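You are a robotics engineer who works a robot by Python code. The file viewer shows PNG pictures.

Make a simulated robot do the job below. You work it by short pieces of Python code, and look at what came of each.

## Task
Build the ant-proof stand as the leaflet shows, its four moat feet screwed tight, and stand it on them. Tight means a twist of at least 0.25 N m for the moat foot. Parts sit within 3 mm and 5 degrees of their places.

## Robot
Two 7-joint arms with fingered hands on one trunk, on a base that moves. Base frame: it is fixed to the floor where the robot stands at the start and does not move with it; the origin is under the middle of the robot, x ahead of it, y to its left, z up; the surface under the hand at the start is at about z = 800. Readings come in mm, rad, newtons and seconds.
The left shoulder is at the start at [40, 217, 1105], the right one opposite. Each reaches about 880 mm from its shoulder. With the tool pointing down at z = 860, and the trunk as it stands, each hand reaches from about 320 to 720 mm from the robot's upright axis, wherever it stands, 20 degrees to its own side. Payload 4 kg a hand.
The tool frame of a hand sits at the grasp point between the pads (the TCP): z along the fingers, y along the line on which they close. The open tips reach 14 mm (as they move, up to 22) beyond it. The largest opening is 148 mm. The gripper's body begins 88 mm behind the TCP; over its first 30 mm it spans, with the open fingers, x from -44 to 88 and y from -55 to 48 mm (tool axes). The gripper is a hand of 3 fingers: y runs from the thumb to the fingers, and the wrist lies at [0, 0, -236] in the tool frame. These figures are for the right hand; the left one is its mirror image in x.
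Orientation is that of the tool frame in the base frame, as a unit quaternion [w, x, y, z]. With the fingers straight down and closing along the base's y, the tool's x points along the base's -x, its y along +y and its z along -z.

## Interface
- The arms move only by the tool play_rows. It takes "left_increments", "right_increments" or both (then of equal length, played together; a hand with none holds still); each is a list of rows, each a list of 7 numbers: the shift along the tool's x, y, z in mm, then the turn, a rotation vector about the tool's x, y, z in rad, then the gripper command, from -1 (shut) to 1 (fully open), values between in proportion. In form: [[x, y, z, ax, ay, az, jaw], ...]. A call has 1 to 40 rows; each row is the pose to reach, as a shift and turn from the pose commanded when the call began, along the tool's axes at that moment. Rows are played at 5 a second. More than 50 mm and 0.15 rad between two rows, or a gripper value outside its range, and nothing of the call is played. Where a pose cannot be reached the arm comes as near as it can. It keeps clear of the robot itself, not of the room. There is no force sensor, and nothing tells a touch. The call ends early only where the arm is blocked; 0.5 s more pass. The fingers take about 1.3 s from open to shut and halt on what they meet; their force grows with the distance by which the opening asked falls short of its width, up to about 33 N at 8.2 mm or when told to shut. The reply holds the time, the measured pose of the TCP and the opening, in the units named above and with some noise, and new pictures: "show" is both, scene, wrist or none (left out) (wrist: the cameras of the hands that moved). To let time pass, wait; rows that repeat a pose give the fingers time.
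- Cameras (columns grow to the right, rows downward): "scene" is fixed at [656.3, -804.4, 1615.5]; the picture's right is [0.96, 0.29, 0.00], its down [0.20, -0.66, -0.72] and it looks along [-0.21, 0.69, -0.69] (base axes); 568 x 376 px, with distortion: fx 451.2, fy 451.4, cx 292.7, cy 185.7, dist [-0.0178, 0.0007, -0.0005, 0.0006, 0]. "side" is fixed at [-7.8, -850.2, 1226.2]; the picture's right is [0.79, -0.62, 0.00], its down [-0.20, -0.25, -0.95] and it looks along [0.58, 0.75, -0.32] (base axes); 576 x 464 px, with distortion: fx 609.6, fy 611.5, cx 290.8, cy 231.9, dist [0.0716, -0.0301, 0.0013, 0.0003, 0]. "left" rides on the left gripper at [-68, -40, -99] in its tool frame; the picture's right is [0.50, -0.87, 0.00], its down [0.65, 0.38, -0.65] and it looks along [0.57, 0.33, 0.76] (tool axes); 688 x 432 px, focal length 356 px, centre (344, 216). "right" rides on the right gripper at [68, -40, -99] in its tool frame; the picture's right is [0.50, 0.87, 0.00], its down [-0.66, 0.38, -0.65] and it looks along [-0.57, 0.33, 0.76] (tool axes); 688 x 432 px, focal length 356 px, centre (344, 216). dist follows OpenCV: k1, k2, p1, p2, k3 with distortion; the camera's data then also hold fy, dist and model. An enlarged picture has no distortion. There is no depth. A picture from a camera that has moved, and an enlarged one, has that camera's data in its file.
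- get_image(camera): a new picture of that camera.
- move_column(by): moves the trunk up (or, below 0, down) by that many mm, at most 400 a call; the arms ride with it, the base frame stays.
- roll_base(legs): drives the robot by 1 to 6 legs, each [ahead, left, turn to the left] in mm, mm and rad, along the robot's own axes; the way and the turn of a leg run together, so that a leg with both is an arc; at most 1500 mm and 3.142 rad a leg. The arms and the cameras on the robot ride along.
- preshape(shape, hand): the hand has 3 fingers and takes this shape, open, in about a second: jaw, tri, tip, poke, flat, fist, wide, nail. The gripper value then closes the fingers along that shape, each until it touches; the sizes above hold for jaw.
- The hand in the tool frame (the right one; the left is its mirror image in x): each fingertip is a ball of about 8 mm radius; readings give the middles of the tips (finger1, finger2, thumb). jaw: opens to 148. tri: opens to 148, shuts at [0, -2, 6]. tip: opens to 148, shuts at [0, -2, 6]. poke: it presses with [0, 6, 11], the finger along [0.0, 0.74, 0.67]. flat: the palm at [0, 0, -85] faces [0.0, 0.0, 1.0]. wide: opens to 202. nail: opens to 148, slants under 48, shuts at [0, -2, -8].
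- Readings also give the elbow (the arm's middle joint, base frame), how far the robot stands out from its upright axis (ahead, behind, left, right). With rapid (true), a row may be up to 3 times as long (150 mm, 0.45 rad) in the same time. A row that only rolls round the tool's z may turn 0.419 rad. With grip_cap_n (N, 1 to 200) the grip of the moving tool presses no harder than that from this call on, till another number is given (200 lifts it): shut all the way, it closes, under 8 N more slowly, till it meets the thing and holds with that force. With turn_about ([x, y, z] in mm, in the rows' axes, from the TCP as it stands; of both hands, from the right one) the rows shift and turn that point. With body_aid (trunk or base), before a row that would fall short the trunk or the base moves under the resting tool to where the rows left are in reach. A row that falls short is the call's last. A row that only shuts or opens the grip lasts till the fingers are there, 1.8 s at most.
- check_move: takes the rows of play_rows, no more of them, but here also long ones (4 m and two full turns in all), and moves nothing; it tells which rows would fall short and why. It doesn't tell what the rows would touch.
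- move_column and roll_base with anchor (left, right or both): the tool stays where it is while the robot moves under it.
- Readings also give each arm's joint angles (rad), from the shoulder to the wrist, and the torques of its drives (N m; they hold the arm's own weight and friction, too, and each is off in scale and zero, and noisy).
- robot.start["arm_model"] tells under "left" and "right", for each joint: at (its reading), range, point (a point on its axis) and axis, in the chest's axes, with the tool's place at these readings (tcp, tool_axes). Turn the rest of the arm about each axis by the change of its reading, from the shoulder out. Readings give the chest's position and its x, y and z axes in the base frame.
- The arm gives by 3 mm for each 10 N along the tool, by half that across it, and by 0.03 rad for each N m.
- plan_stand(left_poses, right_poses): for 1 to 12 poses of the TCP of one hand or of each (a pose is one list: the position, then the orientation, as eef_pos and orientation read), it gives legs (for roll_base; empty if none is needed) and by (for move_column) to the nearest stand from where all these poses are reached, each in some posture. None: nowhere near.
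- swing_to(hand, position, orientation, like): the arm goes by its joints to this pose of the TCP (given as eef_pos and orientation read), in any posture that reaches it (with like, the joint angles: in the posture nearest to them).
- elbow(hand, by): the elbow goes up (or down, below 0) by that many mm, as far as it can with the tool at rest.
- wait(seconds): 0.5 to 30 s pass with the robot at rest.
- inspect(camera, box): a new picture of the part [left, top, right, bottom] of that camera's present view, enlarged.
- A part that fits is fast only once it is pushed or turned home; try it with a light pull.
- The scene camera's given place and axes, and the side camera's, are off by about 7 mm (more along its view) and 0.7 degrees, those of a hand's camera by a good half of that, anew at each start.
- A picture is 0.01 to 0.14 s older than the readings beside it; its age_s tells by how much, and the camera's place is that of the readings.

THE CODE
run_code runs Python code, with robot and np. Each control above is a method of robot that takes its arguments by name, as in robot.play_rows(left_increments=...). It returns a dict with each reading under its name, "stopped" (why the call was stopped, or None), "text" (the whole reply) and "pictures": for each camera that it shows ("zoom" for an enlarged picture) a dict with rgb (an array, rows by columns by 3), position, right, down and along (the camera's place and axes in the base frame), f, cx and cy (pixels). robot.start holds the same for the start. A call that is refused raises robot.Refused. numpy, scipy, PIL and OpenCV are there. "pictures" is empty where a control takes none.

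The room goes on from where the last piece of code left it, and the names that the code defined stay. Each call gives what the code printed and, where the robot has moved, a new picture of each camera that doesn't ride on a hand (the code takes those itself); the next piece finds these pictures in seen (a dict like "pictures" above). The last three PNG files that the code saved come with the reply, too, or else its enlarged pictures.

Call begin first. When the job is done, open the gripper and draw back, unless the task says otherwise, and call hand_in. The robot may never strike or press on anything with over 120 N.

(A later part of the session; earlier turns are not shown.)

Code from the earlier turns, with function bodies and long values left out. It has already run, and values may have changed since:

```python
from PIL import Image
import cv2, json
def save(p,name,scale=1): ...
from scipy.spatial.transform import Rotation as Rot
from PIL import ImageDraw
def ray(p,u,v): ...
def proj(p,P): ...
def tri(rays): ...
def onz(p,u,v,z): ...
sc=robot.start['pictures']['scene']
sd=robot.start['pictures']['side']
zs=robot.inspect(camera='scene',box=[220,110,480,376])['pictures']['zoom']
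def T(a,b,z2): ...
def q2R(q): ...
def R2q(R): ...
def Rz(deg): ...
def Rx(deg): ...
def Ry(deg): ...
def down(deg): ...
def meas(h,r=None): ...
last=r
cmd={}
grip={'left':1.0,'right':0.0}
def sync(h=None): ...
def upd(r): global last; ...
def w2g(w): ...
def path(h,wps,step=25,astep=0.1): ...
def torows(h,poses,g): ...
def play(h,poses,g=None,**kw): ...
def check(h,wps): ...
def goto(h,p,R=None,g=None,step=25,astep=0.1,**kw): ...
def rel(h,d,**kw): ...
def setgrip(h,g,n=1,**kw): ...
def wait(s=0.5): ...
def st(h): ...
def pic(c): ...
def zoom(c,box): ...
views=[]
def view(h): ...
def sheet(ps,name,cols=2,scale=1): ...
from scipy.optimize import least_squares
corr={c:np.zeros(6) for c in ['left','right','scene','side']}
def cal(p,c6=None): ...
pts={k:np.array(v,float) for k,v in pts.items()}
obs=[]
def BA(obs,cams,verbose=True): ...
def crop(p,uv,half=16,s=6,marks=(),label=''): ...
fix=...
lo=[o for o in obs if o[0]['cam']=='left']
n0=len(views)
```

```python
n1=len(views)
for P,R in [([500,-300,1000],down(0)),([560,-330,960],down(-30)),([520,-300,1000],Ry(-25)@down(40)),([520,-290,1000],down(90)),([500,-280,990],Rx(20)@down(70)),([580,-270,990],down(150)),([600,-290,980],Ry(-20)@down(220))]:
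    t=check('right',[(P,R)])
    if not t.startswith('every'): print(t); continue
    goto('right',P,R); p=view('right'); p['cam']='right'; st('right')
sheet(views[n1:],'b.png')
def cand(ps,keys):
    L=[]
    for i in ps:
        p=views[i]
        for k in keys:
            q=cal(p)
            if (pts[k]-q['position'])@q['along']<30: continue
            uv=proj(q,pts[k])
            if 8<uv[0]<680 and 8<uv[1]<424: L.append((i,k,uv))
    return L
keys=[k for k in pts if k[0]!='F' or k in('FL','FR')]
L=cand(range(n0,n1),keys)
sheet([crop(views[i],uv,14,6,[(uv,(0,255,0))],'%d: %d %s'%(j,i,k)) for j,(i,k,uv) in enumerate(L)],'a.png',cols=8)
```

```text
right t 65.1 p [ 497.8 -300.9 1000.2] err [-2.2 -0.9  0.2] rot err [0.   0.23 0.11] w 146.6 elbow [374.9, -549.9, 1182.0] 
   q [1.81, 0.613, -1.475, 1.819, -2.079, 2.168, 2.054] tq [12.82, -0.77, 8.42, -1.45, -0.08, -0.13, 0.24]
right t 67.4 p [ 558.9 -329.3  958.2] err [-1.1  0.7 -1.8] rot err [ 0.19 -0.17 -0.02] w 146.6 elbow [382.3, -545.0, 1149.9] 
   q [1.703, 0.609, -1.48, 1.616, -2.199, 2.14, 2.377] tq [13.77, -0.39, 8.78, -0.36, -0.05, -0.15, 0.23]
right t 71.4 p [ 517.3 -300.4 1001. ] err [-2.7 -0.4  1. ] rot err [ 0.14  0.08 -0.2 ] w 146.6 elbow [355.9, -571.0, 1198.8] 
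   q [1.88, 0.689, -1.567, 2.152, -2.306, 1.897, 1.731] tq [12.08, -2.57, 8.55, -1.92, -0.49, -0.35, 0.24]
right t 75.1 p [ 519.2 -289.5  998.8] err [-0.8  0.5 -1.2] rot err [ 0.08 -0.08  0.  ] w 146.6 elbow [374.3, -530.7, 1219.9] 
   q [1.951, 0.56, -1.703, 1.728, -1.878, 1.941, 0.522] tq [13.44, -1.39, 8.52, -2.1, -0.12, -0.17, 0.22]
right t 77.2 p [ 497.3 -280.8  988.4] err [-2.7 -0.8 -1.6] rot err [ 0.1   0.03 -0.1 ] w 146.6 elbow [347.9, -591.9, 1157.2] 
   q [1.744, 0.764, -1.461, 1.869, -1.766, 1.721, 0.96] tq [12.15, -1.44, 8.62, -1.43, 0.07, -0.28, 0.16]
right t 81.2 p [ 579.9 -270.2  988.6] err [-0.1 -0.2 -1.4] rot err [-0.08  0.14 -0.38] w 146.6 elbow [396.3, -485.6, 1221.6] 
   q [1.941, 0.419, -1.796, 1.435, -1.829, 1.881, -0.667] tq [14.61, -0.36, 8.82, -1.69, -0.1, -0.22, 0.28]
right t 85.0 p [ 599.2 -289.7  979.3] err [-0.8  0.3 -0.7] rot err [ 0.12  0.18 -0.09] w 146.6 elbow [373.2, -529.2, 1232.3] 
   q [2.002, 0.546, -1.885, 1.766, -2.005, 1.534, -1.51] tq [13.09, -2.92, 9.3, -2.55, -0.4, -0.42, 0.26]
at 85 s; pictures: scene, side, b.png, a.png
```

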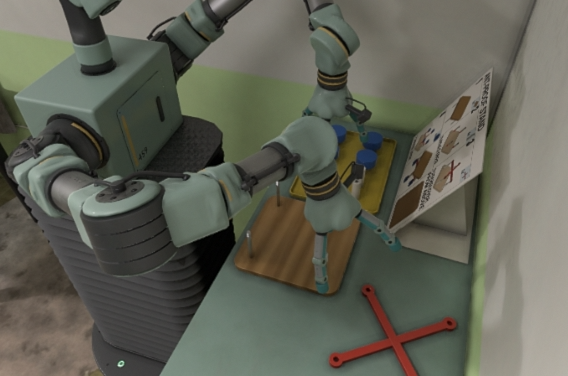

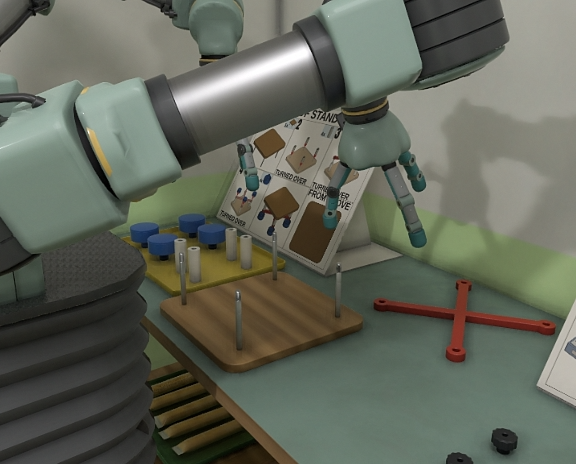

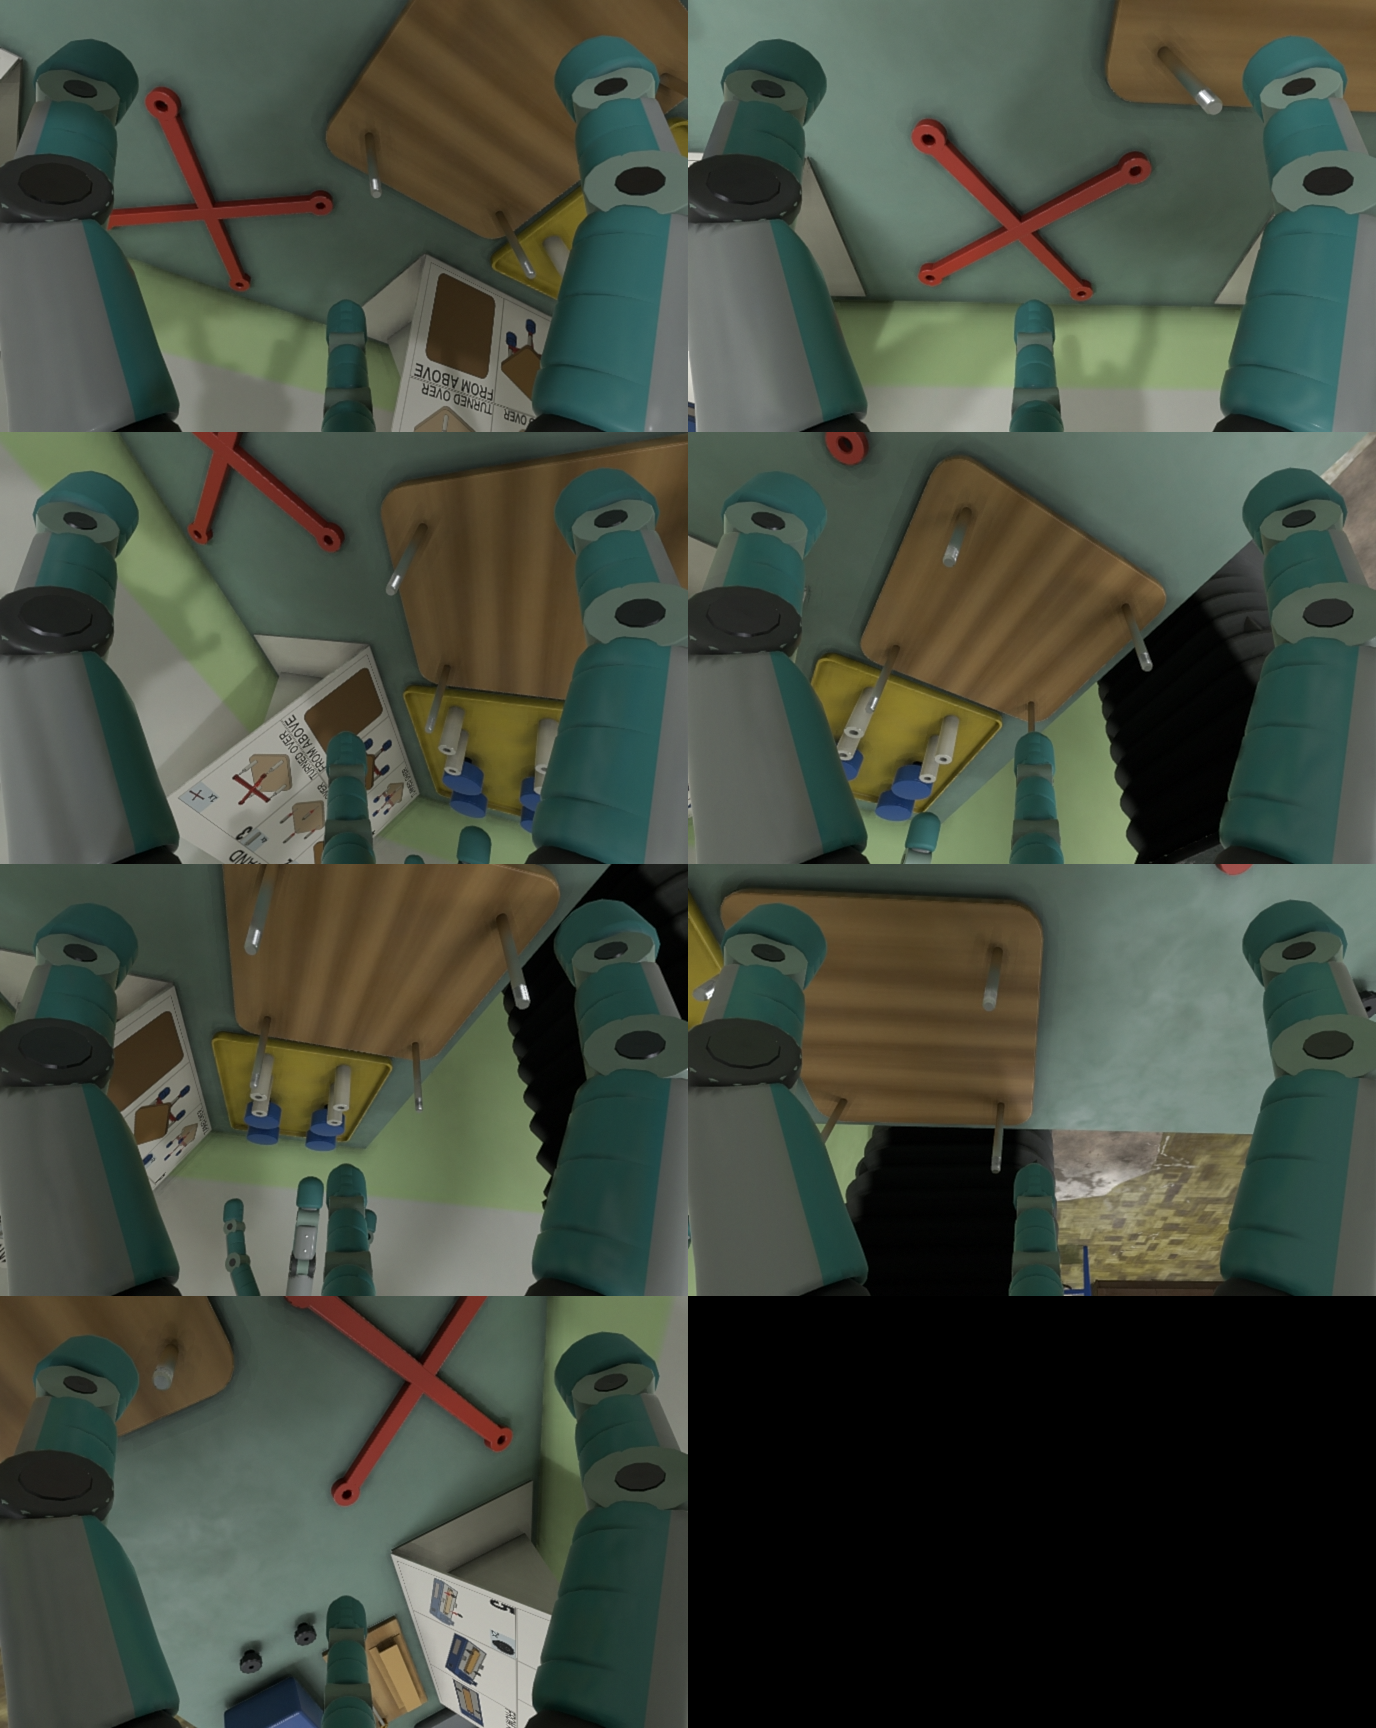

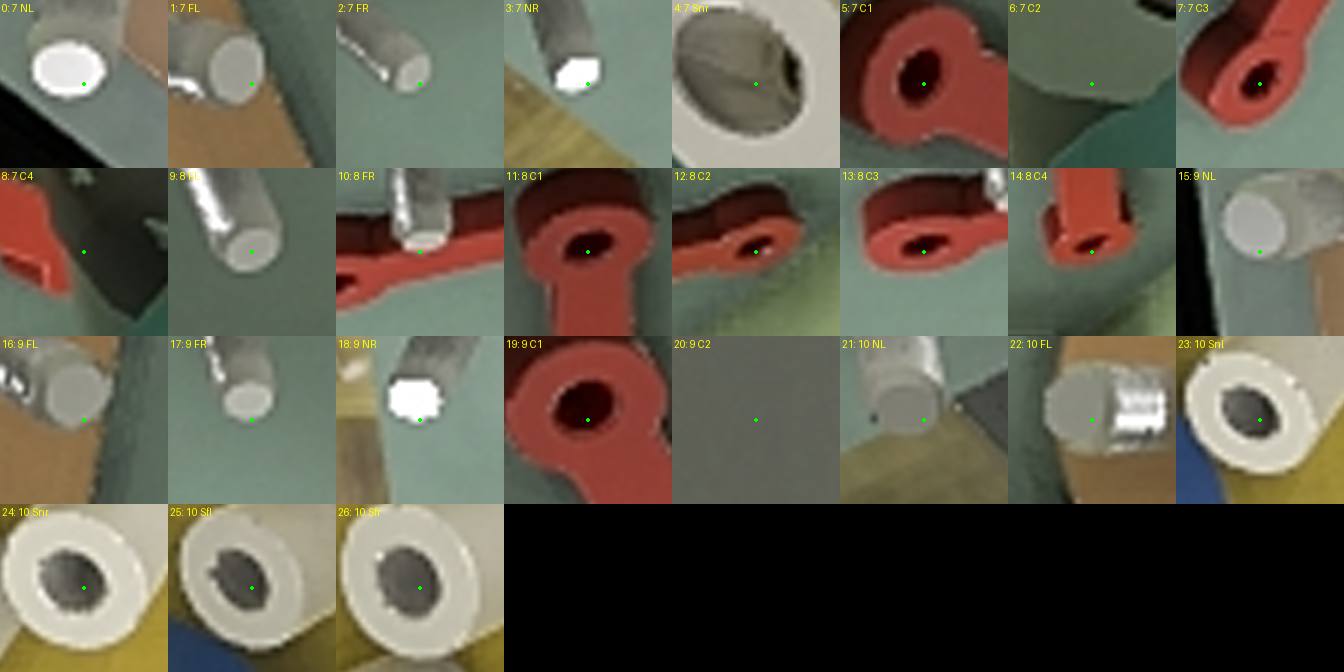

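```python
def addfix(L,fix,half=14,s=6,cols=8,sig=0.4):
    c=2*half*s
    for j,f in fix.items():
        i,k,uv=L[j]; x=f[0]-c*(j%cols); y=f[1]-c*(j//cols)
        assert 0<=x<=c and 0<=y<=c,(j,f)
        obs.append([views[i],k,uv+(np.array([x,y])-c/2)/s,sig])
addfix(L,{0:(69,68),1:(236,70),2:(412,73),3:(578,74),4:(741,71),5:(921,76),7:(1260,79),9:(251,246),10:(425,238),11:(589,244),12:(755,247),13:(926,245),14:(1090,245),15:(1254,225),
16:(75,394),17:(248,400),18:(415,400),19:(584,406),21:(906,409),22:(1074,410),23:(1251,412),24:(73,581),25:(242,579),26:(410,582)})
BA(obs,['left','scene','side'])
L=cand(range(n1,len(views)),keys)
sheet([crop(views[i],uv,21,4,[(uv,(0,255,0))],'%d: %d %s'%(j,i,k)) for j,(i,k,uv) in enumerate(L)],'a.png',cols=8)
```

```text
left [2.48 3.46 4.54] [-0.23 -0.26  0.11] +- [0.33 0.59 0.54] [0.1  0.07 0.08]
scene [ 0.86 -3.45 -2.39] [ 0.21 -0.36  0.  ] +- [5.02 4.54 3.95] [0.24 0.27 0.23]
side [-0.13 -1.54 -8.56] [-0.38 -0.14 -0.27] +- [2.98 3.39 3.09] [0.19 0.17 0.13]
C1 [ 647.64 -243.65  809.39] [0.64 0.66 0.91]
C2 [ 815.74 -274.31  809.06] [1.35 0.86 1.12]
C3 [ 617.43 -411.52  809.59] [0.72 1.08 0.93]
C4 [ 785.12 -442.25  809.71] [1.24 1.32 1.15]
FL [560.71 -73.84 898.65] [0.21 0.16 0.52]
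FR [ 552.35 -243.72  898.64] [0.44 0.59 0.71]
Ffl [572.01 233.77 842.77] [1.81 3.8  2.1 ]
Ffr [570.1  149.93 842.54] [1.62 3.11 1.89]
Fnl [467.3  237.34 842.93] [1.35 3.05 1.84]
Fnr [464.56 152.21 843.03] [1.16 2.42 1.61]
NL [390.13 -65.63 897.94] [0.3  0.25 0.52]
NR [ 382.65 -235.09  898.78] [0.52 1.   0.77]
Sfl [567.99  76.06 860.6 ] [0.34 0.83 0.96]
Sfr [566.58  23.23 861.62] [0.28 0.37 0.73]
Snl [462.42  77.86 861.53] [0.36 0.37 0.62]
Snr [460.86  26.15 861.04] [0.33 0.31 0.68]
left Sfr(0.1,0.2) Sfl(0.1,0.1) Snr(-0.1,0.2) Snl(0.4,0.2) NL(0.8,1.0) Fnr(-0.1,4.3) Fnl(0.3,2.1)
left Sfr(-2.0,-0.9) Sfl(-1.6,-0.9) Snr(-1.2,-1.0) Snl(-1.2,-0.8) FL(-2.0,-1.3) NL(-1.5,0.0) Ffr(-1.0,0.6) Ffl(-0.9,2.5) Fnr(-0.8,3.1)
left Snl(-0.0,-0.1) Snr(-0.8,-0.5) FL(-1.1,-0.2) NL(-0.7,-0.6) NR(-1.1,-0.4)
left NL(-0.1,-1.9) FL(-0.1,-0.8) NR(-0.4,-1.0) FR(-0.1,-0.6) C1(-0.3,-0.3) C3(-0.1,-0.1) C4(0.1,-0.1)
left Sfr(-0.1,-0.3) FL(0.5,-0.7) FR(0.3,-0.9) C1(-0.0,-0.3) C3(-0.2,-0.0) C4(-0.4,-0.3)
left FL(0.3,-1.1) FR(0.1,-1.5) C1(0.3,-0.7) C3(0.2,-0.0) C4(0.0,-0.0) C2(-0.1,-0.3)
left Snr(-0.7,1.1) NL(-0.0,0.1) FL(-1.0,1.5) NR(-0.1,0.6)
scene NL(-0.5,0.1) FL(0.5,-0.2) FR(-0.0,-0.0) NR(-0.2,-0.1) Snl(-0.3,-0.1) Snr(0.2,-0.3) Sfl(-0.0,0.7) Sfr(0.6,0.1) Fnl(0.0,-0.5) Fnr(-0.1,0.2) Ffl(-0.2,0.0) Ffr(-0.2,0.1) C1(-0.1,0.0) C2(0.1,0.3) C3(0.2,-0.4)
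side NL(-0.9,-0.2) FL(-0.4,-1.2) FR(-0.0,-0.6) NR(0.6,-0.1)
side Snl(0.1,-0.2) Snr(-0.1,0.4) Sfl(-0.6,0.0) Sfr(0.3,-0.6) Fnl(0.4,0.5) Fnr(0.4,0.4) Ffl(0.1,0.2) Ffr(-0.0,0.0)
side C1(0.1,0.5) C2(-0.3,-0.4) C3(0.5,0.6) C4(-0.2,0.4)
left NL(2.2,0.0) FL(2.8,0.2) FR(1.2,0.0) NR(1.3,-0.2) Snr(2.4,-0.1) C1(0.2,0.0) C3(0.0,-0.1)
left FL(0.5,0.5) FR(-0.5,0.8) C1(0.1,0.4) C2(0.2,0.2) C3(0.1,0.3) C4(0.5,0.5)
left NL(0.1,1.9) FL(1.0,2.2) FR(0.4,1.9) NR(0.1,1.7) C1(0.2,1.3)
left NL(0.2,0.7) FL(0.6,0.1) Snl(-0.1,0.8) Snr(0.2,0.6) Sfl(-0.1,0.8) Sfr(-0.2,0.3)
at 85 s; pictures: a.png
```

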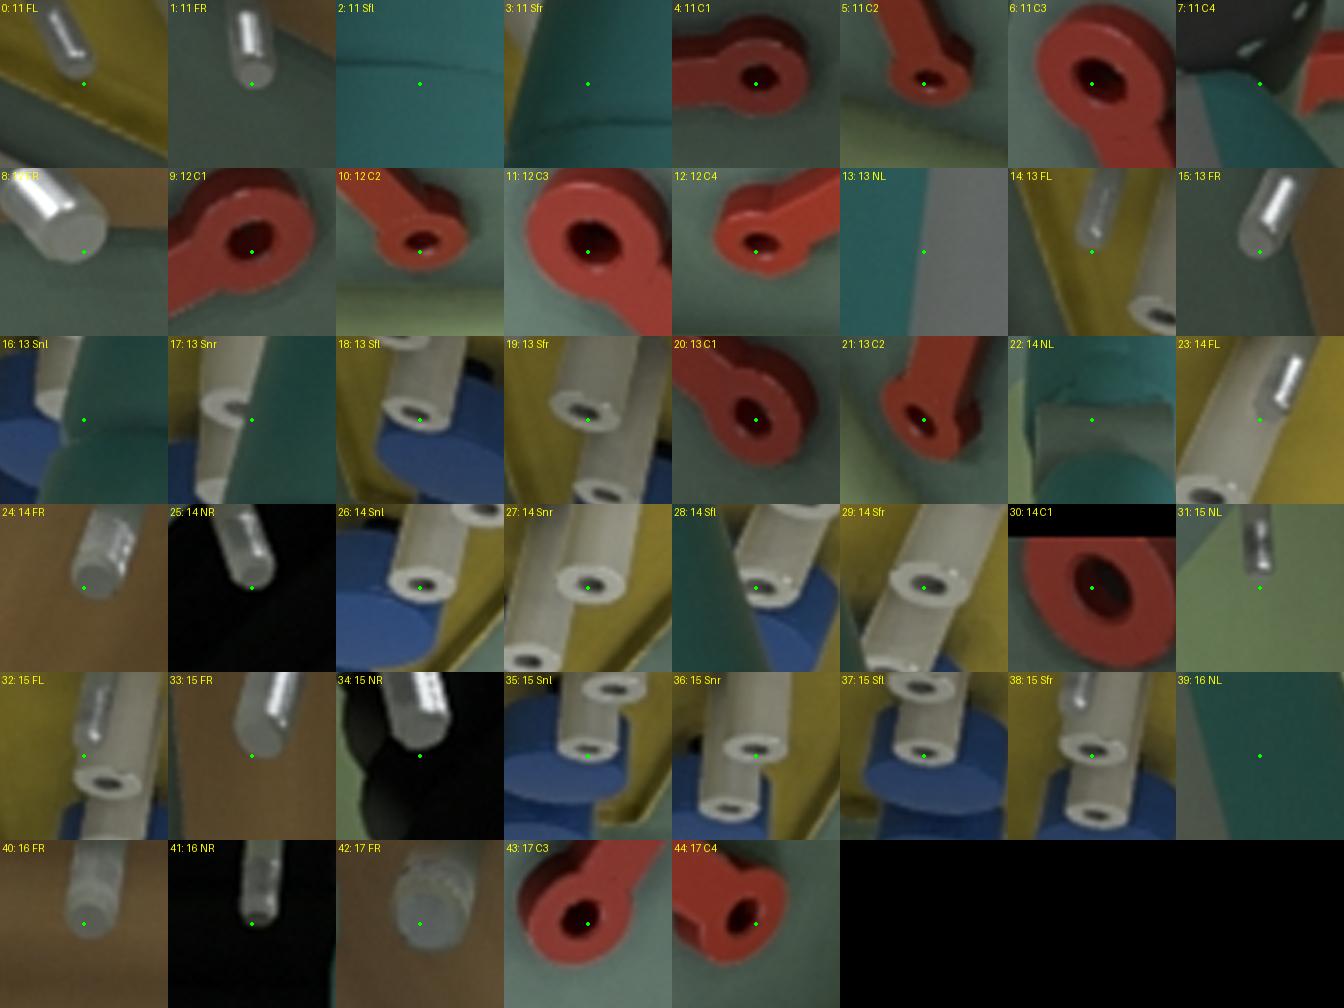

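```python
addfix(L,{0:(80,71),1:(255,77),4:(760,77),5:(931,78),6:(1099,80),8:(75,239),9:(250,242),10:(422,241),11:(595,242),12:(762,243),14:(1091,241),15:(1257,243),18:(415,414),19:(585,411),20:(754,416),21:(919,417),
24:(95,580),25:(254,575),26:(422,584),27:(591,584),28:(763,587),29:(927,585),30:(1103,588),33:(259,742),34:(421,737),35:(588,749),36:(755,749),37:(923,751),38:(1092,750),40:(89,921),41:(257,919),42:(424,921),43:(580,918),44:(742,916)},21,4,8,0.5)
def BA2(obs,cams,verbose=True):
    keys=sorted({o[1] for o in obs})
    ps=[]
    for o in obs:
        if not any(o[0] is q for q in ps): ps.append(o[0])
    hv=[q for q in ps if q['cam'] in('left','right')]
    n=6*len(cams); m=n+3*len(keys)
    x0=np.concatenate([corr[c] for c in cams]+[pts[k] for k in keys]+[np.zeros(6*len(hv))])
    G=[(q,[keys.index(o[1]) for o in obs if o[0] is q],np.array([o[2] for o in obs if o[0] is q]),np.array([o[3] for o in obs if o[0] is q])[:,None],next((j for j,z in enumerate(hv) if z is q),None)) for q in ps]
    sl=np.tile([.7,.7,.7,.0015,.0015,.0015],len(hv))
    def res(x,raw=False):
        C=dict(corr); C.update({c:x[6*i:6*i+6] for i,c in enumerate(cams)})
        P=x[n:m].reshape(-1,3); out=[]
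        for q,idx,uv,s,j in G:
            c6=C[q['cam']]+(x[m+6*j:m+6*j+6] if j is not None else 0)
            e=np.atleast_2d(proj(cal(q,c6),P[idx]))-uv
            out.append(e if raw else (e/s).ravel())
        if raw: return out
        for c in cams:
            s=(4,0.007) if c in('left','right') else (8,0.012)
            out.append(C[c][:3]/s[0]); out.append(C[c][3:]/s[1])
        out.append(x[m:]/sl)
        return np.concatenate(out)
    s=least_squares(res,x0,x_scale='jac')
    sg=np.sqrt(np.diag(np.linalg.inv(s.jac.T@s.jac)))
    for i,c in enumerate(cams):
        corr[c]=s.x[6*i:6*i+6].copy(); print(c,corr[c][:3],np.degrees(corr[c][3:]),'+-',sg[6*i:6*i+3],np.degrees(sg[6*i+3:6*i+6]))
    for i,k in enumerate(keys):
        pts[k]=s.x[n+3*i:n+3*i+3].copy(); print(k,pts[k],sg[n+3*i:n+3*i+3])
    for (q,idx,uv,_,j),e in zip(G,res(s.x,True)):
        print(q['cam'],'rms %.2f'%np.sqrt((e**2).mean()), '' if j is None else (s.x[m+6*j:m+6*j+3],np.degrees(s.x[m+6*j+3:m+6*j+6])))
BA2(obs,['left','right','scene','side'])
for a,b in [('NL','FL'),('FL','FR'),('FR','NR'),('NR','NL'),('C1','C2'),('C2','C4'),('C4','C3'),('C3','C1')]:
    d=pts[b]-pts[a]; print(a,b,np.linalg.norm(d).round(2),np.degrees(np.arctan2(d[1],d[0])).round(2))
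```

```text
left [3.34 2.63 5.04] [-0.32 -0.48  0.21] +- [0.36 0.65 0.76] [0.07 0.07 0.08]
right [-1.21  0.95 -1.65] [-0.06  0.17  0.32] +- [0.5  0.71 0.74] [0.08 0.09 0.08]
scene [-1.73 -0.97 -0.61] [ 0.34 -0.21  0.08] +- [4.71 4.09 3.07] [0.22 0.25 0.2 ]
side [-1.64  1.89 -6.43] [-0.21 -0.05 -0.19] +- [2.53 2.63 2.25] [0.15 0.14 0.11]
C1 [ 647.01 -243.8   808.94] [0.41 0.35 0.98]
C2 [ 814.51 -274.62  808.81] [0.97 0.58 1.15]
C3 [ 616.12 -411.27  809.1 ] [0.56 0.64 1.1 ]
C4 [ 783.09 -441.9   809.52] [0.99 0.92 1.22]
FL [560.69 -73.75 897.84] [0.28 0.25 0.88]
FR [ 552.16 -243.87  897.82] [0.28 0.27 0.88]
Ffl [572.95 233.47 843.24] [1.77 3.64 2.17]
Ffr [570.83 149.74 842.84] [1.6  3.04 2.01]
Fnl [468.25 237.13 843.43] [1.36 3.   1.93]
Fnr [465.52 152.22 843.11] [1.16 2.37 1.74]
NL [390.41 -65.3  897.58] [0.43 0.33 0.93]
NR [ 382.11 -235.25  897.95] [0.4  0.39 0.9 ]
Sfl [568.21  75.34 861.36] [0.45 0.76 1.13]
Sfr [566.65  23.25 861.38] [0.38 0.48 1.02]
Snl [462.99  78.19 861.51] [0.46 0.57 1.03]
Snr [461.44  26.17 861.38] [0.38 0.4  0.97]
left rms 1.09 (array([-0.05,  0.43, -0.48]), array([-0.02,  0.02, -0.02]))
left rms 1.13 (array([-0.91, -0.01, -0.21]), array([ 0.02, -0.08,  0.04]))
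left rms 0.10 (array([-0.49, -0.39,  0.34]), array([ 0.01, -0.01, -0.04]))
left rms 0.13 (array([-0.13, -0.76, -0.02]), array([0.01, 0.02, 0.03]))
left rms 0.15 (array([ 0.39, -0.43,  0.35]), array([ 0.05, -0.01,  0.03]))
left rms 0.16 (array([ 0.06, -0.84,  0.05]), array([ 0.03,  0.04, -0.  ]))
left rms 0.22 (array([-0.21,  0.36,  0.68]), array([-0.02,  0.03, -0.02]))
scene rms 0.29 
side rms 0.64 
side rms 0.37 
side rms 0.47 
left rms 0.19 (array([1.15, 0.07, 0.3 ]), array([-0.  , -0.04, -0.  ]))
left rms 0.19 (array([-0.15,  0.19, -0.52]), array([-0.  ,  0.04, -0.03]))
left rms 0.10 (array([ 0.25,  1.08, -0.16]), array([-0.04,  0.02, -0.  ]))
left rms 0.16 (array([ 0.18,  0.37, -0.17]), array([-0.05, -0.04,  0.03]))
right rms 0.29 (array([-0.21, -0.46, -0.36]), array([-0.02, -0.03, -0.01]))
right rms 0.17 (array([-0.15,  0.11, -0.61]), array([ 0.02, -0.04,  0.  ]))
right rms 0.23 (array([ 0.57, -0.21,  0.41]), array([0.01, 0.07, 0.01]))
right rms 0.31 (array([-0.51,  0.29, -0.13]), array([ 0.03,  0.  , -0.03]))
right rms 0.15 (array([-0.16,  0.59,  0.39]), array([-0.04,  0.  , -0.  ]))
right rms 0.09 (array([-0.  , -0.4 ,  0.09]), array([ 0.04, -0.  ,  0.  ]))
right rms 0.13 (array([0.43, 0.1 , 0.16]), array([-0.04,  0.01,  0.04]))
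NL FL 170.49 -2.84
FL FR 170.34 -92.87
FR NR 170.27 177.1
NR NL 170.15 87.21
C1 C2 170.3 -10.42
C2 C4 170.21 -100.64
C4 C3 169.76 169.61
C3 C1 170.3 79.55
at 85 s; pictures: none, as the robot has not moved
```

```python
base={'scene':sc,'side':sd}; size={'scene':(568,376),'side':(576,464),'left':(688,432),'right':(688,432)}
def zoomat(cam,P,hw,hh=None):
    hh=hh or hw
    b=base.get(cam)
    if b is None: b=dict(pic(cam)); b['cam']=cam
    q=cal(b); P=np.array(P,float)
    d=P-q['position']; lat=np.cross(d,[0,0,1]); lat/=np.linalg.norm(lat)
    uv=proj(q,[P+a*hw*lat+np.array([0,0,c*hh]) for a in(-1,1) for c in(-1,1)])
    W,H=size[cam]; lo=uv.min(0)-2; hi=uv.max(0)+2; c=(lo+hi)/2; e=np.maximum((hi-lo)/2,[W/12,H/12])
    c=np.clip(c,e,np.array([W,H])-e)
    z=dict(zoom(cam,[max(0,c[0]-e[0]),max(0,c[1]-e[1]),min(W,c[0]+e[0]),min(H,c[1]+e[1])])); z['cam']=cam
    return z
def warp(p,O,U,V,hw,hh,s):
    q=cal(p); xs=(np.arange(int(2*hw*s))+.5)/s-hw; ys=hh-(np.arange(int(2*hh*s))+.5)/s
    X,Y=np.meshgrid(xs,ys); P=np.array(O)+X.reshape(-1,1)*U+Y.reshape(-1,1)*V
    uv=(proj(q,P)-0.5).astype(np.float32).reshape(*X.shape,2)
    return cv2.remap(np.asarray(p['rgb']),uv[...,0],uv[...,1],cv2.INTER_CUBIC)
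def latdir(p,P):
    d=np.array(P)-cal(p)['position']; lat=np.cross(d,[0,0,1]); return lat/np.linalg.norm(lat)
def ticks(im,hw,hh,s,y0=0,x0=0,label='',cross=True,gain=1.0):
    if gain!=1: im=np.clip(im.astype(float)*gain,0,255).astype(np.uint8)
    I=Image.fromarray(im); d=ImageDraw.Draw(I); st_=1 if s>=5 else 5
    for x in range(int(np.ceil(x0-hw)),int(x0+hw)+1):
        if x%st_: continue
        X=(x-x0+hw)*s; l=10 if x%10==0 else 6 if x%5==0 else 3
        d.line([X,I.height-l,X,I.height],fill=(255,255,0))
        if x%(10 if s>=3 else 50)==0: d.text((X-6,I.height-22),str(x),fill=(255,255,0))
    for y in range(int(np.ceil(y0-hh)),int(y0+hh)+1):
        if y%st_: continue
        Y=(hh-(y-y0))*s; l=10 if y%10==0 else 6 if y%5==0 else 3
        d.line([0,Y,l,Y],fill=(255,255,0))
        if y%(10 if s>=2 else 50)==0: d.text((12,Y-5),str(y),fill=(255,255,0))
    if cross:
        for Y in range(0,I.height,12): d.line([hw*s,Y,hw*s,Y+2],fill=(255,0,255))
        for X in range(0,I.width,12): d.line([X,hh*s,X+2,hh*s],fill=(255,0,255))
    d.text((40,2),label,fill=(255,255,0))
    return np.asarray(I)
def rect(p,P,hw,hh,s=6,label='',gain=1.0):
    if isinstance(p,str): p=zoomat(p,P,hw,hh)
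    return ticks(warp(p,P,latdir(p,P),np.array([0,0,1.]),hw,hh,s),hw,hh,s,P[2],0,label or p['cam'],gain=gain)
def top(p,P,hw,hh,s=6,label='',gain=1.0):
    return ticks(warp(p,P,np.array([1.,0,0]),np.array([0,1.,0]),hw,hh,s),hw,hh,s,P[1],P[0],label or p['cam'],gain=gain)
def at(k,z): return np.array([pts[k][0],pts[k][1],z])
sheet([rect('side',at('NR',850),20,60),rect('side',at('Sfr',850),20,60),rect('side',at('C3',850),20,60),rect('side',at('Fnr',850),35,60)],'a.png',cols=4)
sheet([top(views[9],[471,-155,812],140,140,3),top(views[12],[715,-343,809],140,140,3,gain=1.4),top(views[10],[515,150,843],140,140,3),top(views[1],[515,150,843],140,140,3)],'b.png')
```

```text
at 85 s; pictures: a.png, b.png
```

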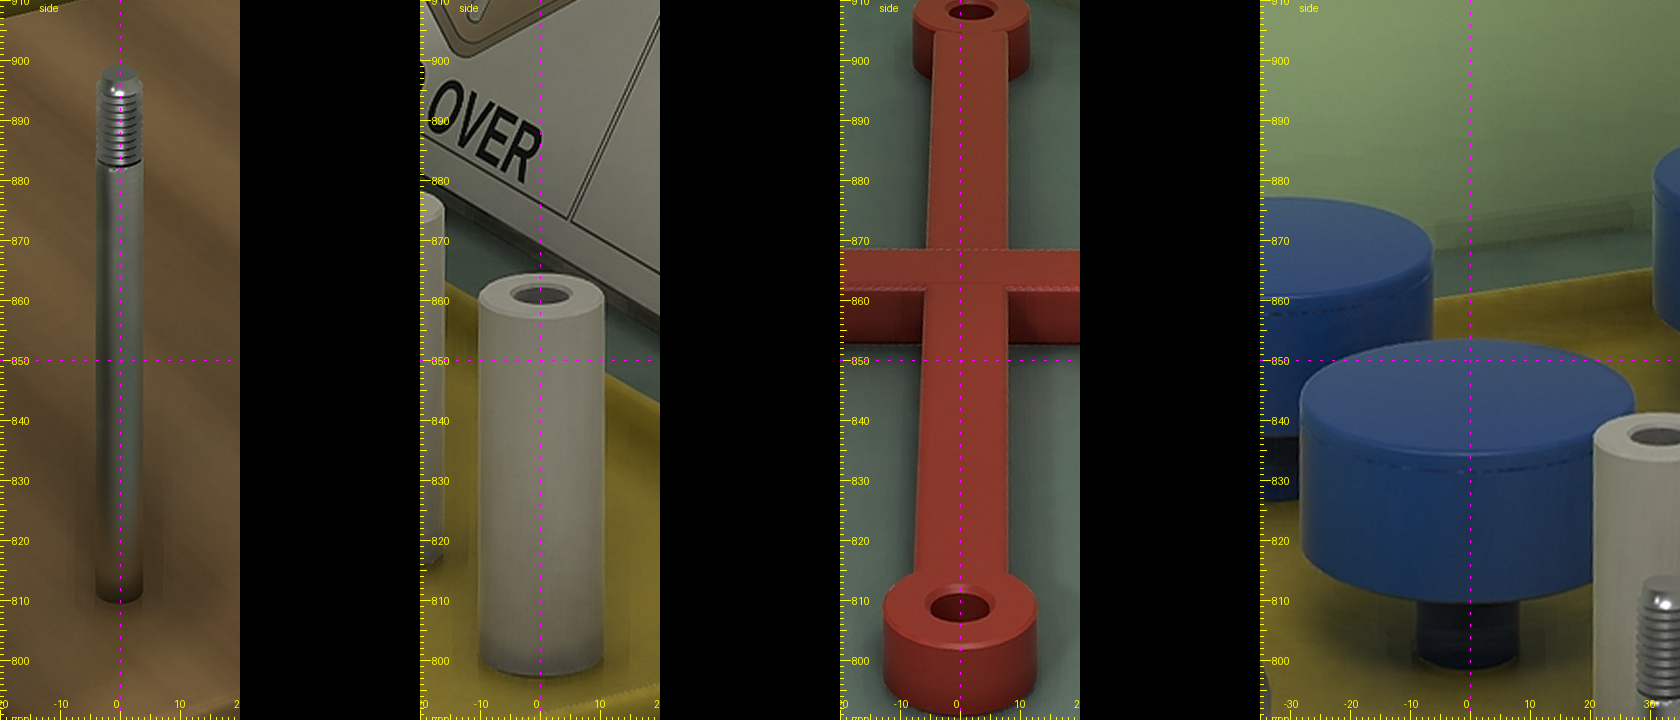

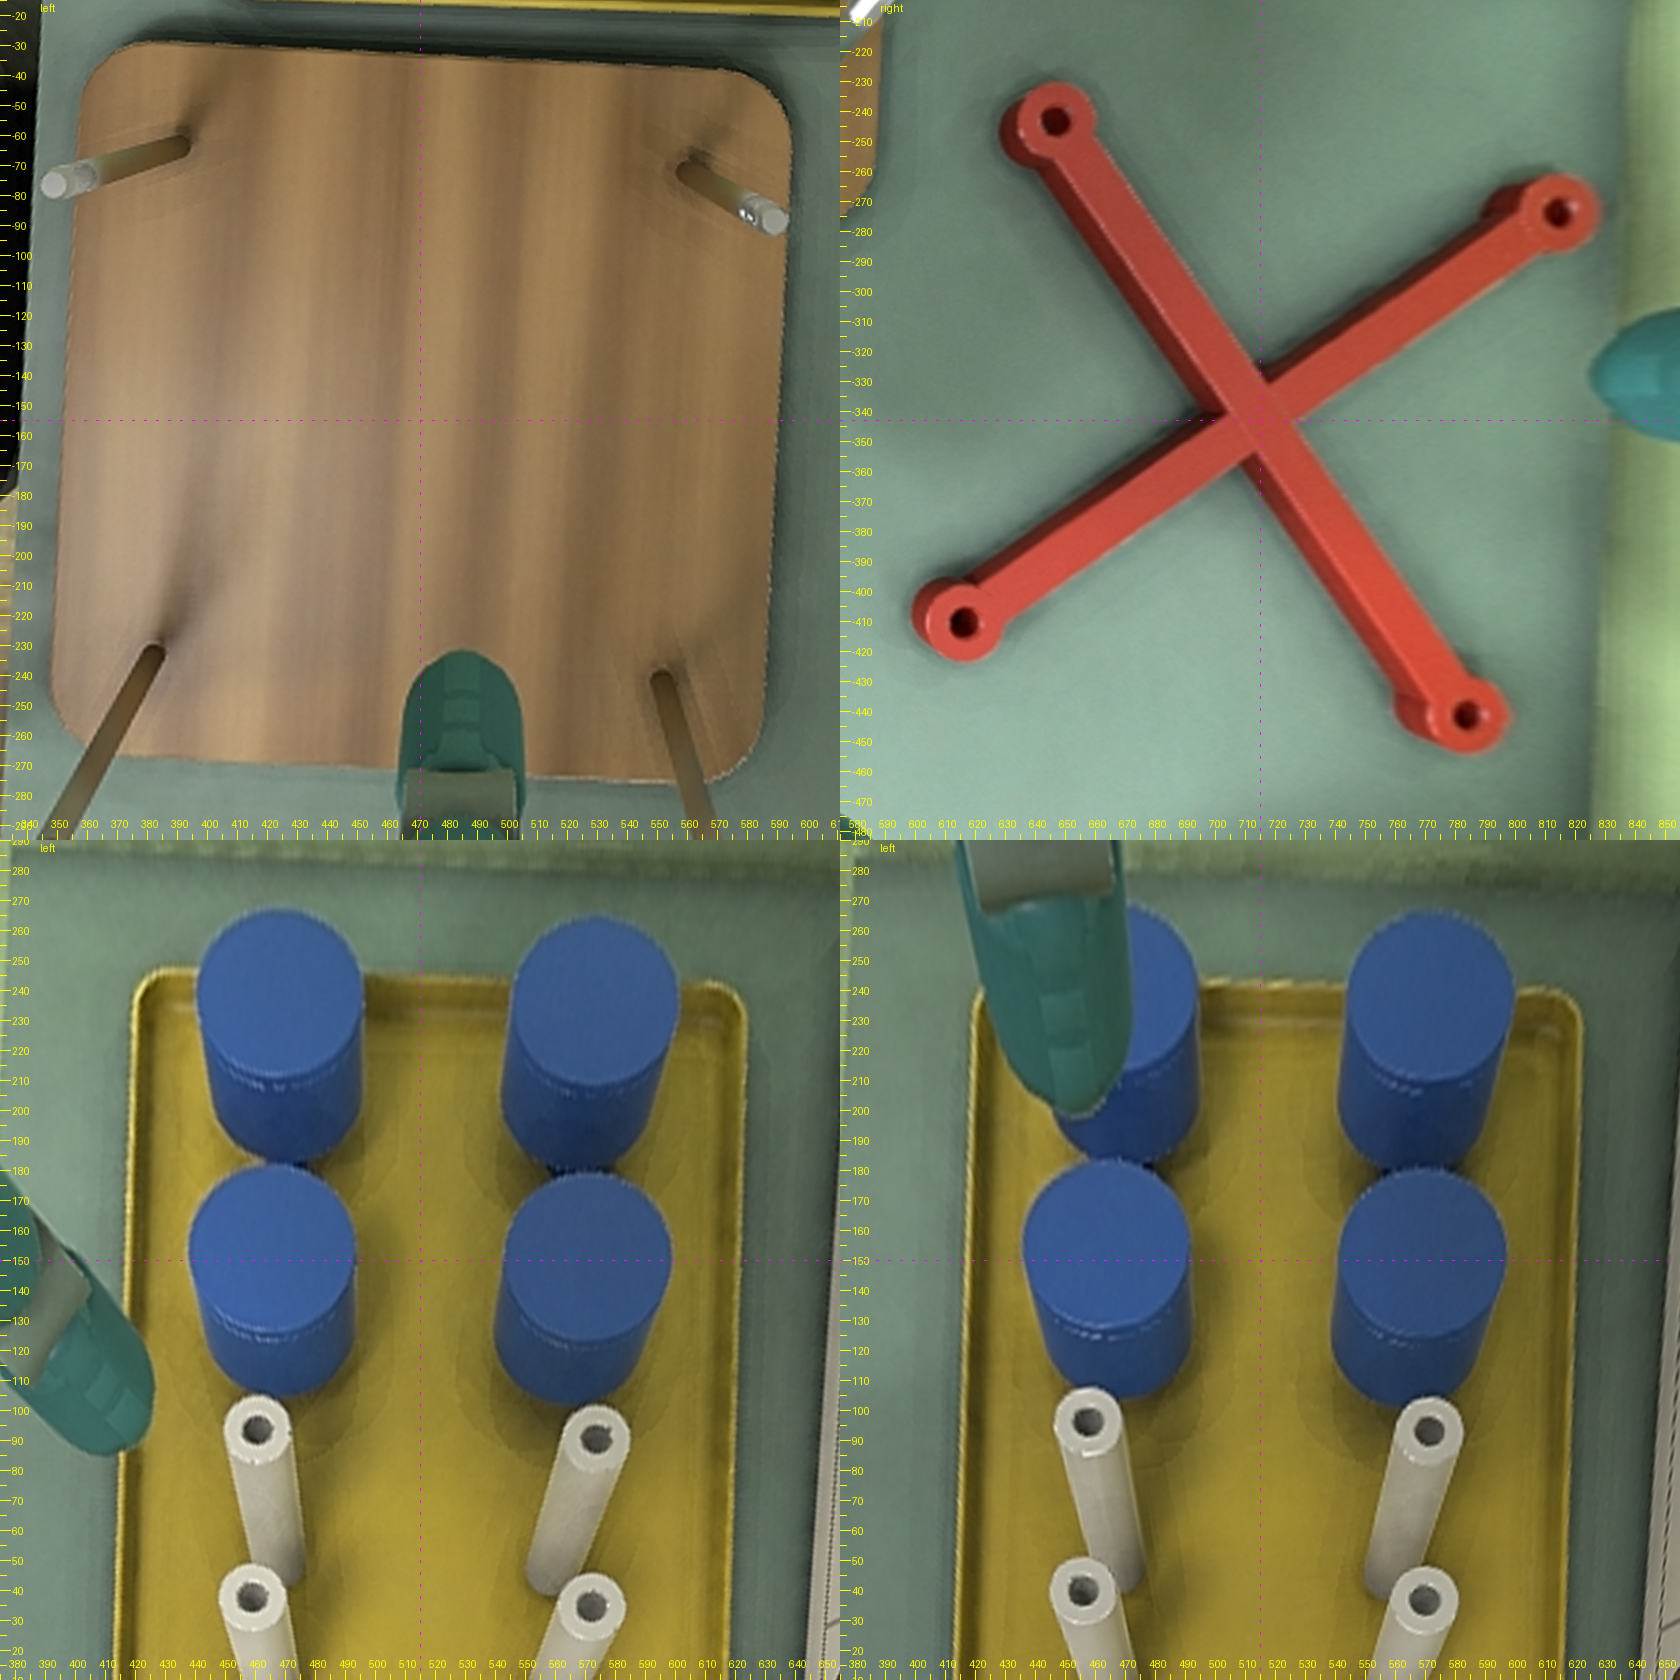

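```python
for k,v in dict(Fnl=[468.2,238.8],Fnr=[465.7,153.8],Ffl=[573.7,236.2],Ffr=[571.0,151.3]).items(): pts[k]=np.array(v+[843.3])
def fine(h,P,R=None,n=3,tol=0.3,**kw):
    R=cmd[h][1] if R is None else R
    for i in range(n):
        p,S=meas(h)
        if np.linalg.norm(p-P)<tol and np.linalg.norm(Rot.from_matrix(S@R.T).as_rotvec())<0.004: break
        sync(h); goto(h,P,R,**kw)
    cmd[h]=(np.array(P,float),R)
def hpic(h):
    p=dict(pic(h)); p['cam']=h; p['tcp']=meas(h); return p
goto('right',[480,-450,1060],down(0)); st('right')
fine('left',at('Sfr',930),down(0)); setgrip('left',w2g(46)); st('left')
fine('left',at('Sfr',890),down(0)); st('left'); print(last['left_fingertips'])
p=hpic('left'); save(p,'a.png')
sheet([top(p,at('Sfr',861.4),30,30),rect('side',at('Sfr',880),60,60,4),rect('scene',at('Sfr',880),60,60,4)],'b.png',cols=3)
```

```text
right t 88.7 p [ 539.4 -368.7 1018.3] err [ 59.4  81.3 -41.7] rot err [ 12.34  -4.4  -69.91] w 146.6 elbow [297.2, -595.0, 1278.0] 
   q [2.278, 0.754, -2.129, 1.817, -1.576, 1.449, -3.004] tq [11.97, -6.75, 8.63, -2.97, -0.02, -0.19, 0.25]
left t 94.4 p [566.8  24.6 929.3] err [ 0.15  1.35 -0.7 ] rot err [ 0.    0.   -0.57] w 44.1 elbow [372.7, 209.2, 1252.9] 
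   q [2.082, 0.463, -2.217, 1.588, -1.499, 1.424, -1.103] tq [17.85, -2.93, 5.5, -1.31, -0.16, 0.13, -0.22]
left t 96.7 p [567.2  23.4 889.1] err [ 0.55  0.15 -0.9 ] rot err [-0.23 -0.23  0.46] w 45.6 elbow [380.0, 213.1, 1232.4] 
   q [2.009, 0.468, -2.224, 1.606, -1.543, 1.344, -1.023] tq [19.77, -2.93, 5.47, -0.17, -0.09, -0.11, -0.07]
[[-27.1, 14.7, 5.8], [27.1, 15.6, 6.3], [-0.2, -30.8, 5.1]]
at 97 s; pictures: scene, side, a.png, b.png
```

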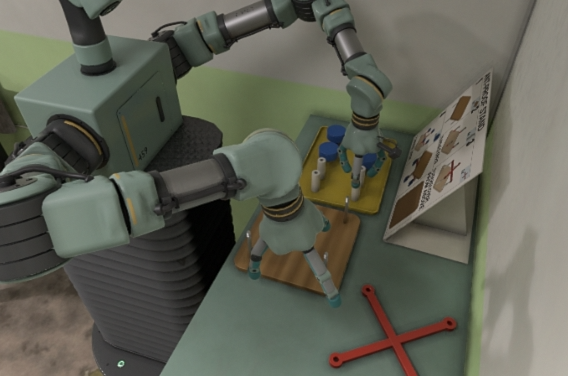

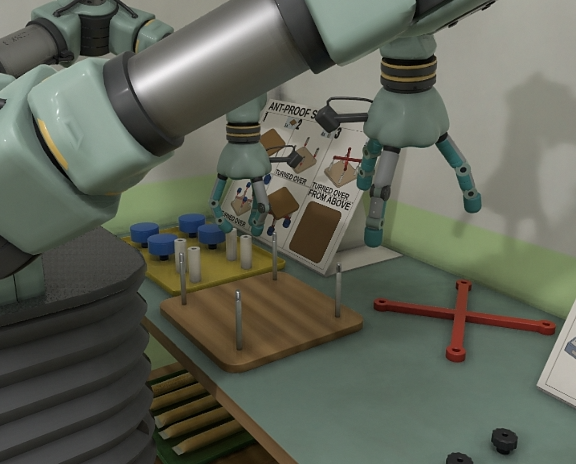

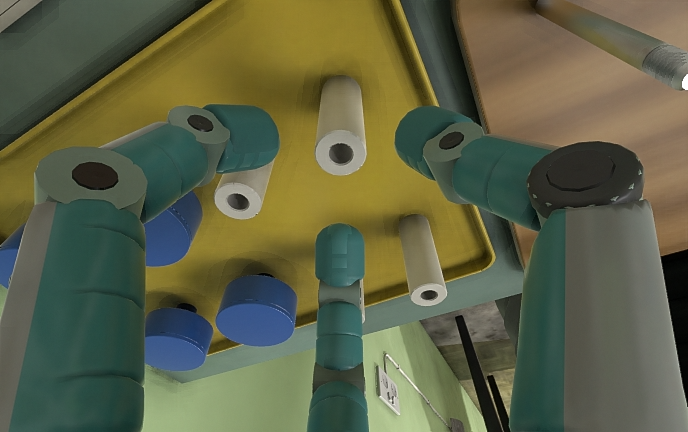

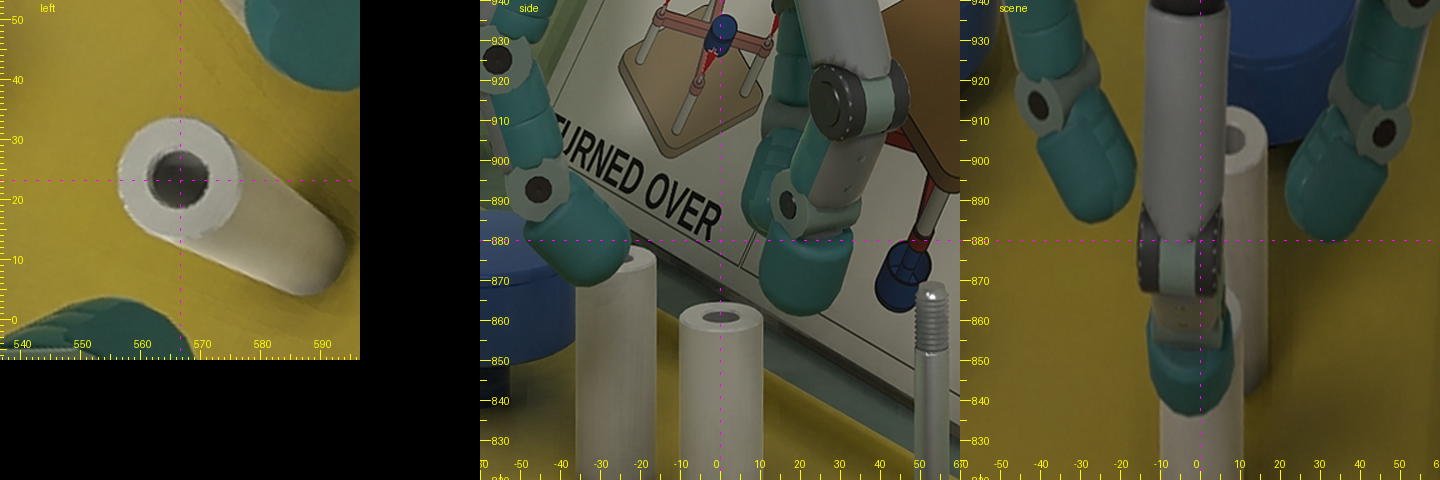

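```python
def play(h,poses,g=None,tolp=12,**kw):
    if g is not None: grip[h]=g
    i=0
    while i<len(poses):
        ch=[]
        for P in poses[i:i+40]:
            if ch and np.linalg.norm(Rot.from_matrix(cmd[h][1].T@P[1]).as_rotvec())>2.9: break
            ch.append(P)
        r=upd(robot.play_rows(**{h+'_increments':torows(h,ch,grip[h])},show='none',**kw))
        i+=len(ch)
        cmd[h]=ch[-1]
        p,R=meas(h)
        if r['stopped'] or np.linalg.norm(p-cmd[h][0])>tolp or np.linalg.norm(Rot.from_matrix(R.T@cmd[h][1]).as_rotvec())>0.12:
            print(r['text']); sync(h); raise RuntimeError('stopped or short')
    return r
sync('right')
goto('right',[520,-400,1040],down(200)); goto('right',[480,-450,1060],down(100)); fine('right',[480,-450,1060],down(0),n=2); st('right')
# pick sleeve
goto('left',at('Sfr',853),step=10); fine('left',at('Sfr',853)); st('left')
sheet([rect('side',at('Sfr',860),60,60,4),rect('scene',at('Sfr',860),60,60,4),hpic('left')['rgb']],'b.png',cols=3)
```

```text
right t 109.1 p [ 481.4 -450.6 1060.4] err [ 1.4 -0.6  0.4] rot err [ 0.   -0.11 -0.23] w 146.6 elbow [257.1, -624.7, 1275.1] 
   q [2.377, 0.869, -2.107, 1.78, -1.703, 1.934, 1.728] tq [10.09, -7.95, 8.13, -2.44, -0.14, -0.28, 0.23]
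left t 112.3 p [567.1  23.  854. ] err [ 0.45 -0.25  1.  ] rot err [-0.11  0.    0.  ] w 45.6 elbow [389.4, 212.5, 1209.2] 
   q [1.939, 0.461, -2.232, 1.599, -1.578, 1.288, -0.99] tq [18.48, -2.46, 6.67, 0.05, -0.23, -0.06, 0.05]
at 112 s; pictures: scene, side
```

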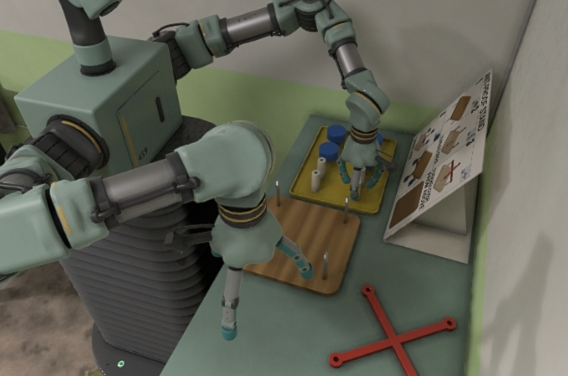

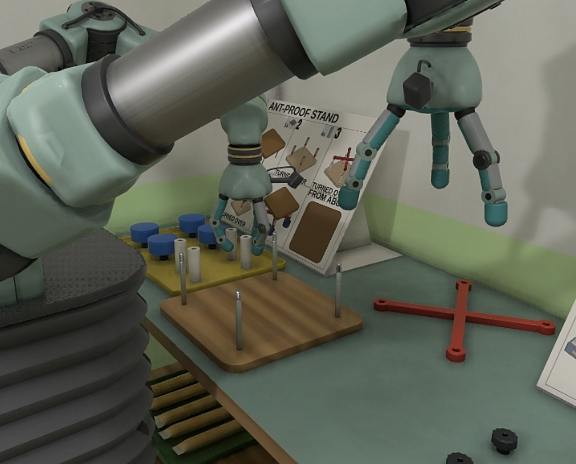

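View /workdir/runs/start0/b.png

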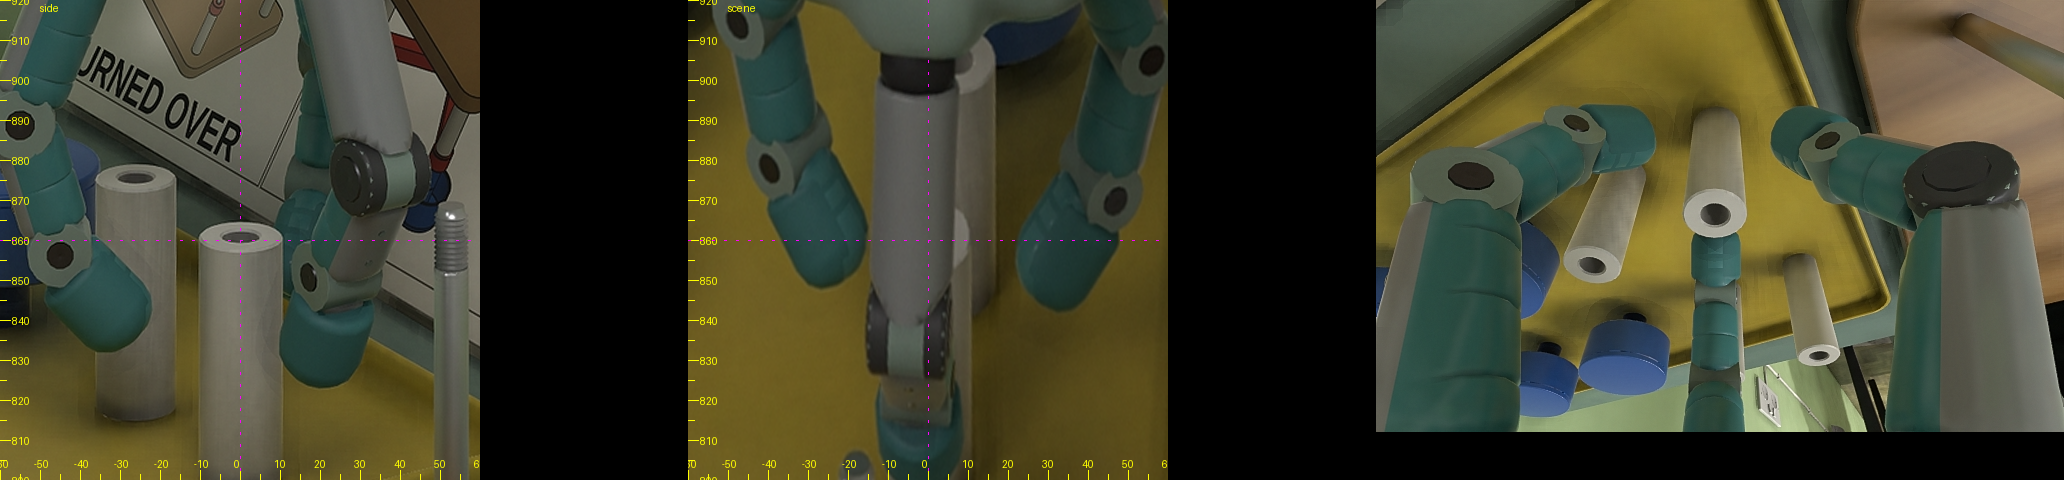

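```python
def row(ims,name):
    ims=[np.asarray(i['rgb'] if isinstance(i,dict) else i) for i in ims]
    H=max(i.shape[0] for i in ims)
    A=np.concatenate([np.pad(i,((0,H-i.shape[0]),(0,4),(0,0))) for i in ims],1)
    I=Image.fromarray(A)
    if I.width>1800: I=I.resize((1800,int(I.height*1800/I.width)),Image.LANCZOS)
    I.save(name)
setgrip('left',-1,n=3,grip_cap_n=5); print(last['left_gripper_width'],last['left_fingertips'])
setgrip('left',-1,n=3,grip_cap_n=15); print(last['left_gripper_width'],last['left_fingertips'])
row([rect('side',at('Sfr',850),50,60,4),rect('scene',at('Sfr',850),50,60,4),hpic('left')['rgb']],'a.png')
rel('left',[0,0,25],step=8); st('left');print(last['left_fingertips'])
row([rect('side',at('Sfr',860),50,60,4),rect('scene',at('Sfr',860),50,60,4),hpic('left')['rgb']],'b.png')
```

```text
15.9 [[-12.3, 6.4, 5.8], [14.4, 8.0, 6.1], [-0.5, -15.8, 6.1]]
16.8 [[-13.3, 6.3, 5.1], [14.4, 8.0, 6.1], [0.0, -14.9, 5.1]]
left t 116.1 p [567.   22.9 879.3] err [ 0.35 -0.35  1.3 ] rot err [-0.11 -0.11  0.11] w 16.7 elbow [384.4, 212.2, 1224.6] 
   q [1.986, 0.464, -2.222, 1.6, -1.555, 1.335, -1.021] tq [19.16, -2.2, 6.08, -1.17, -0.01, 0.08, -0.17]
[[-11.5, 6.8, 4.7], [14.4, 8.0, 6.1], [0.0, -14.9, 5.1]]
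at 116 s; pictures: scene, side, a.png, b.png
```

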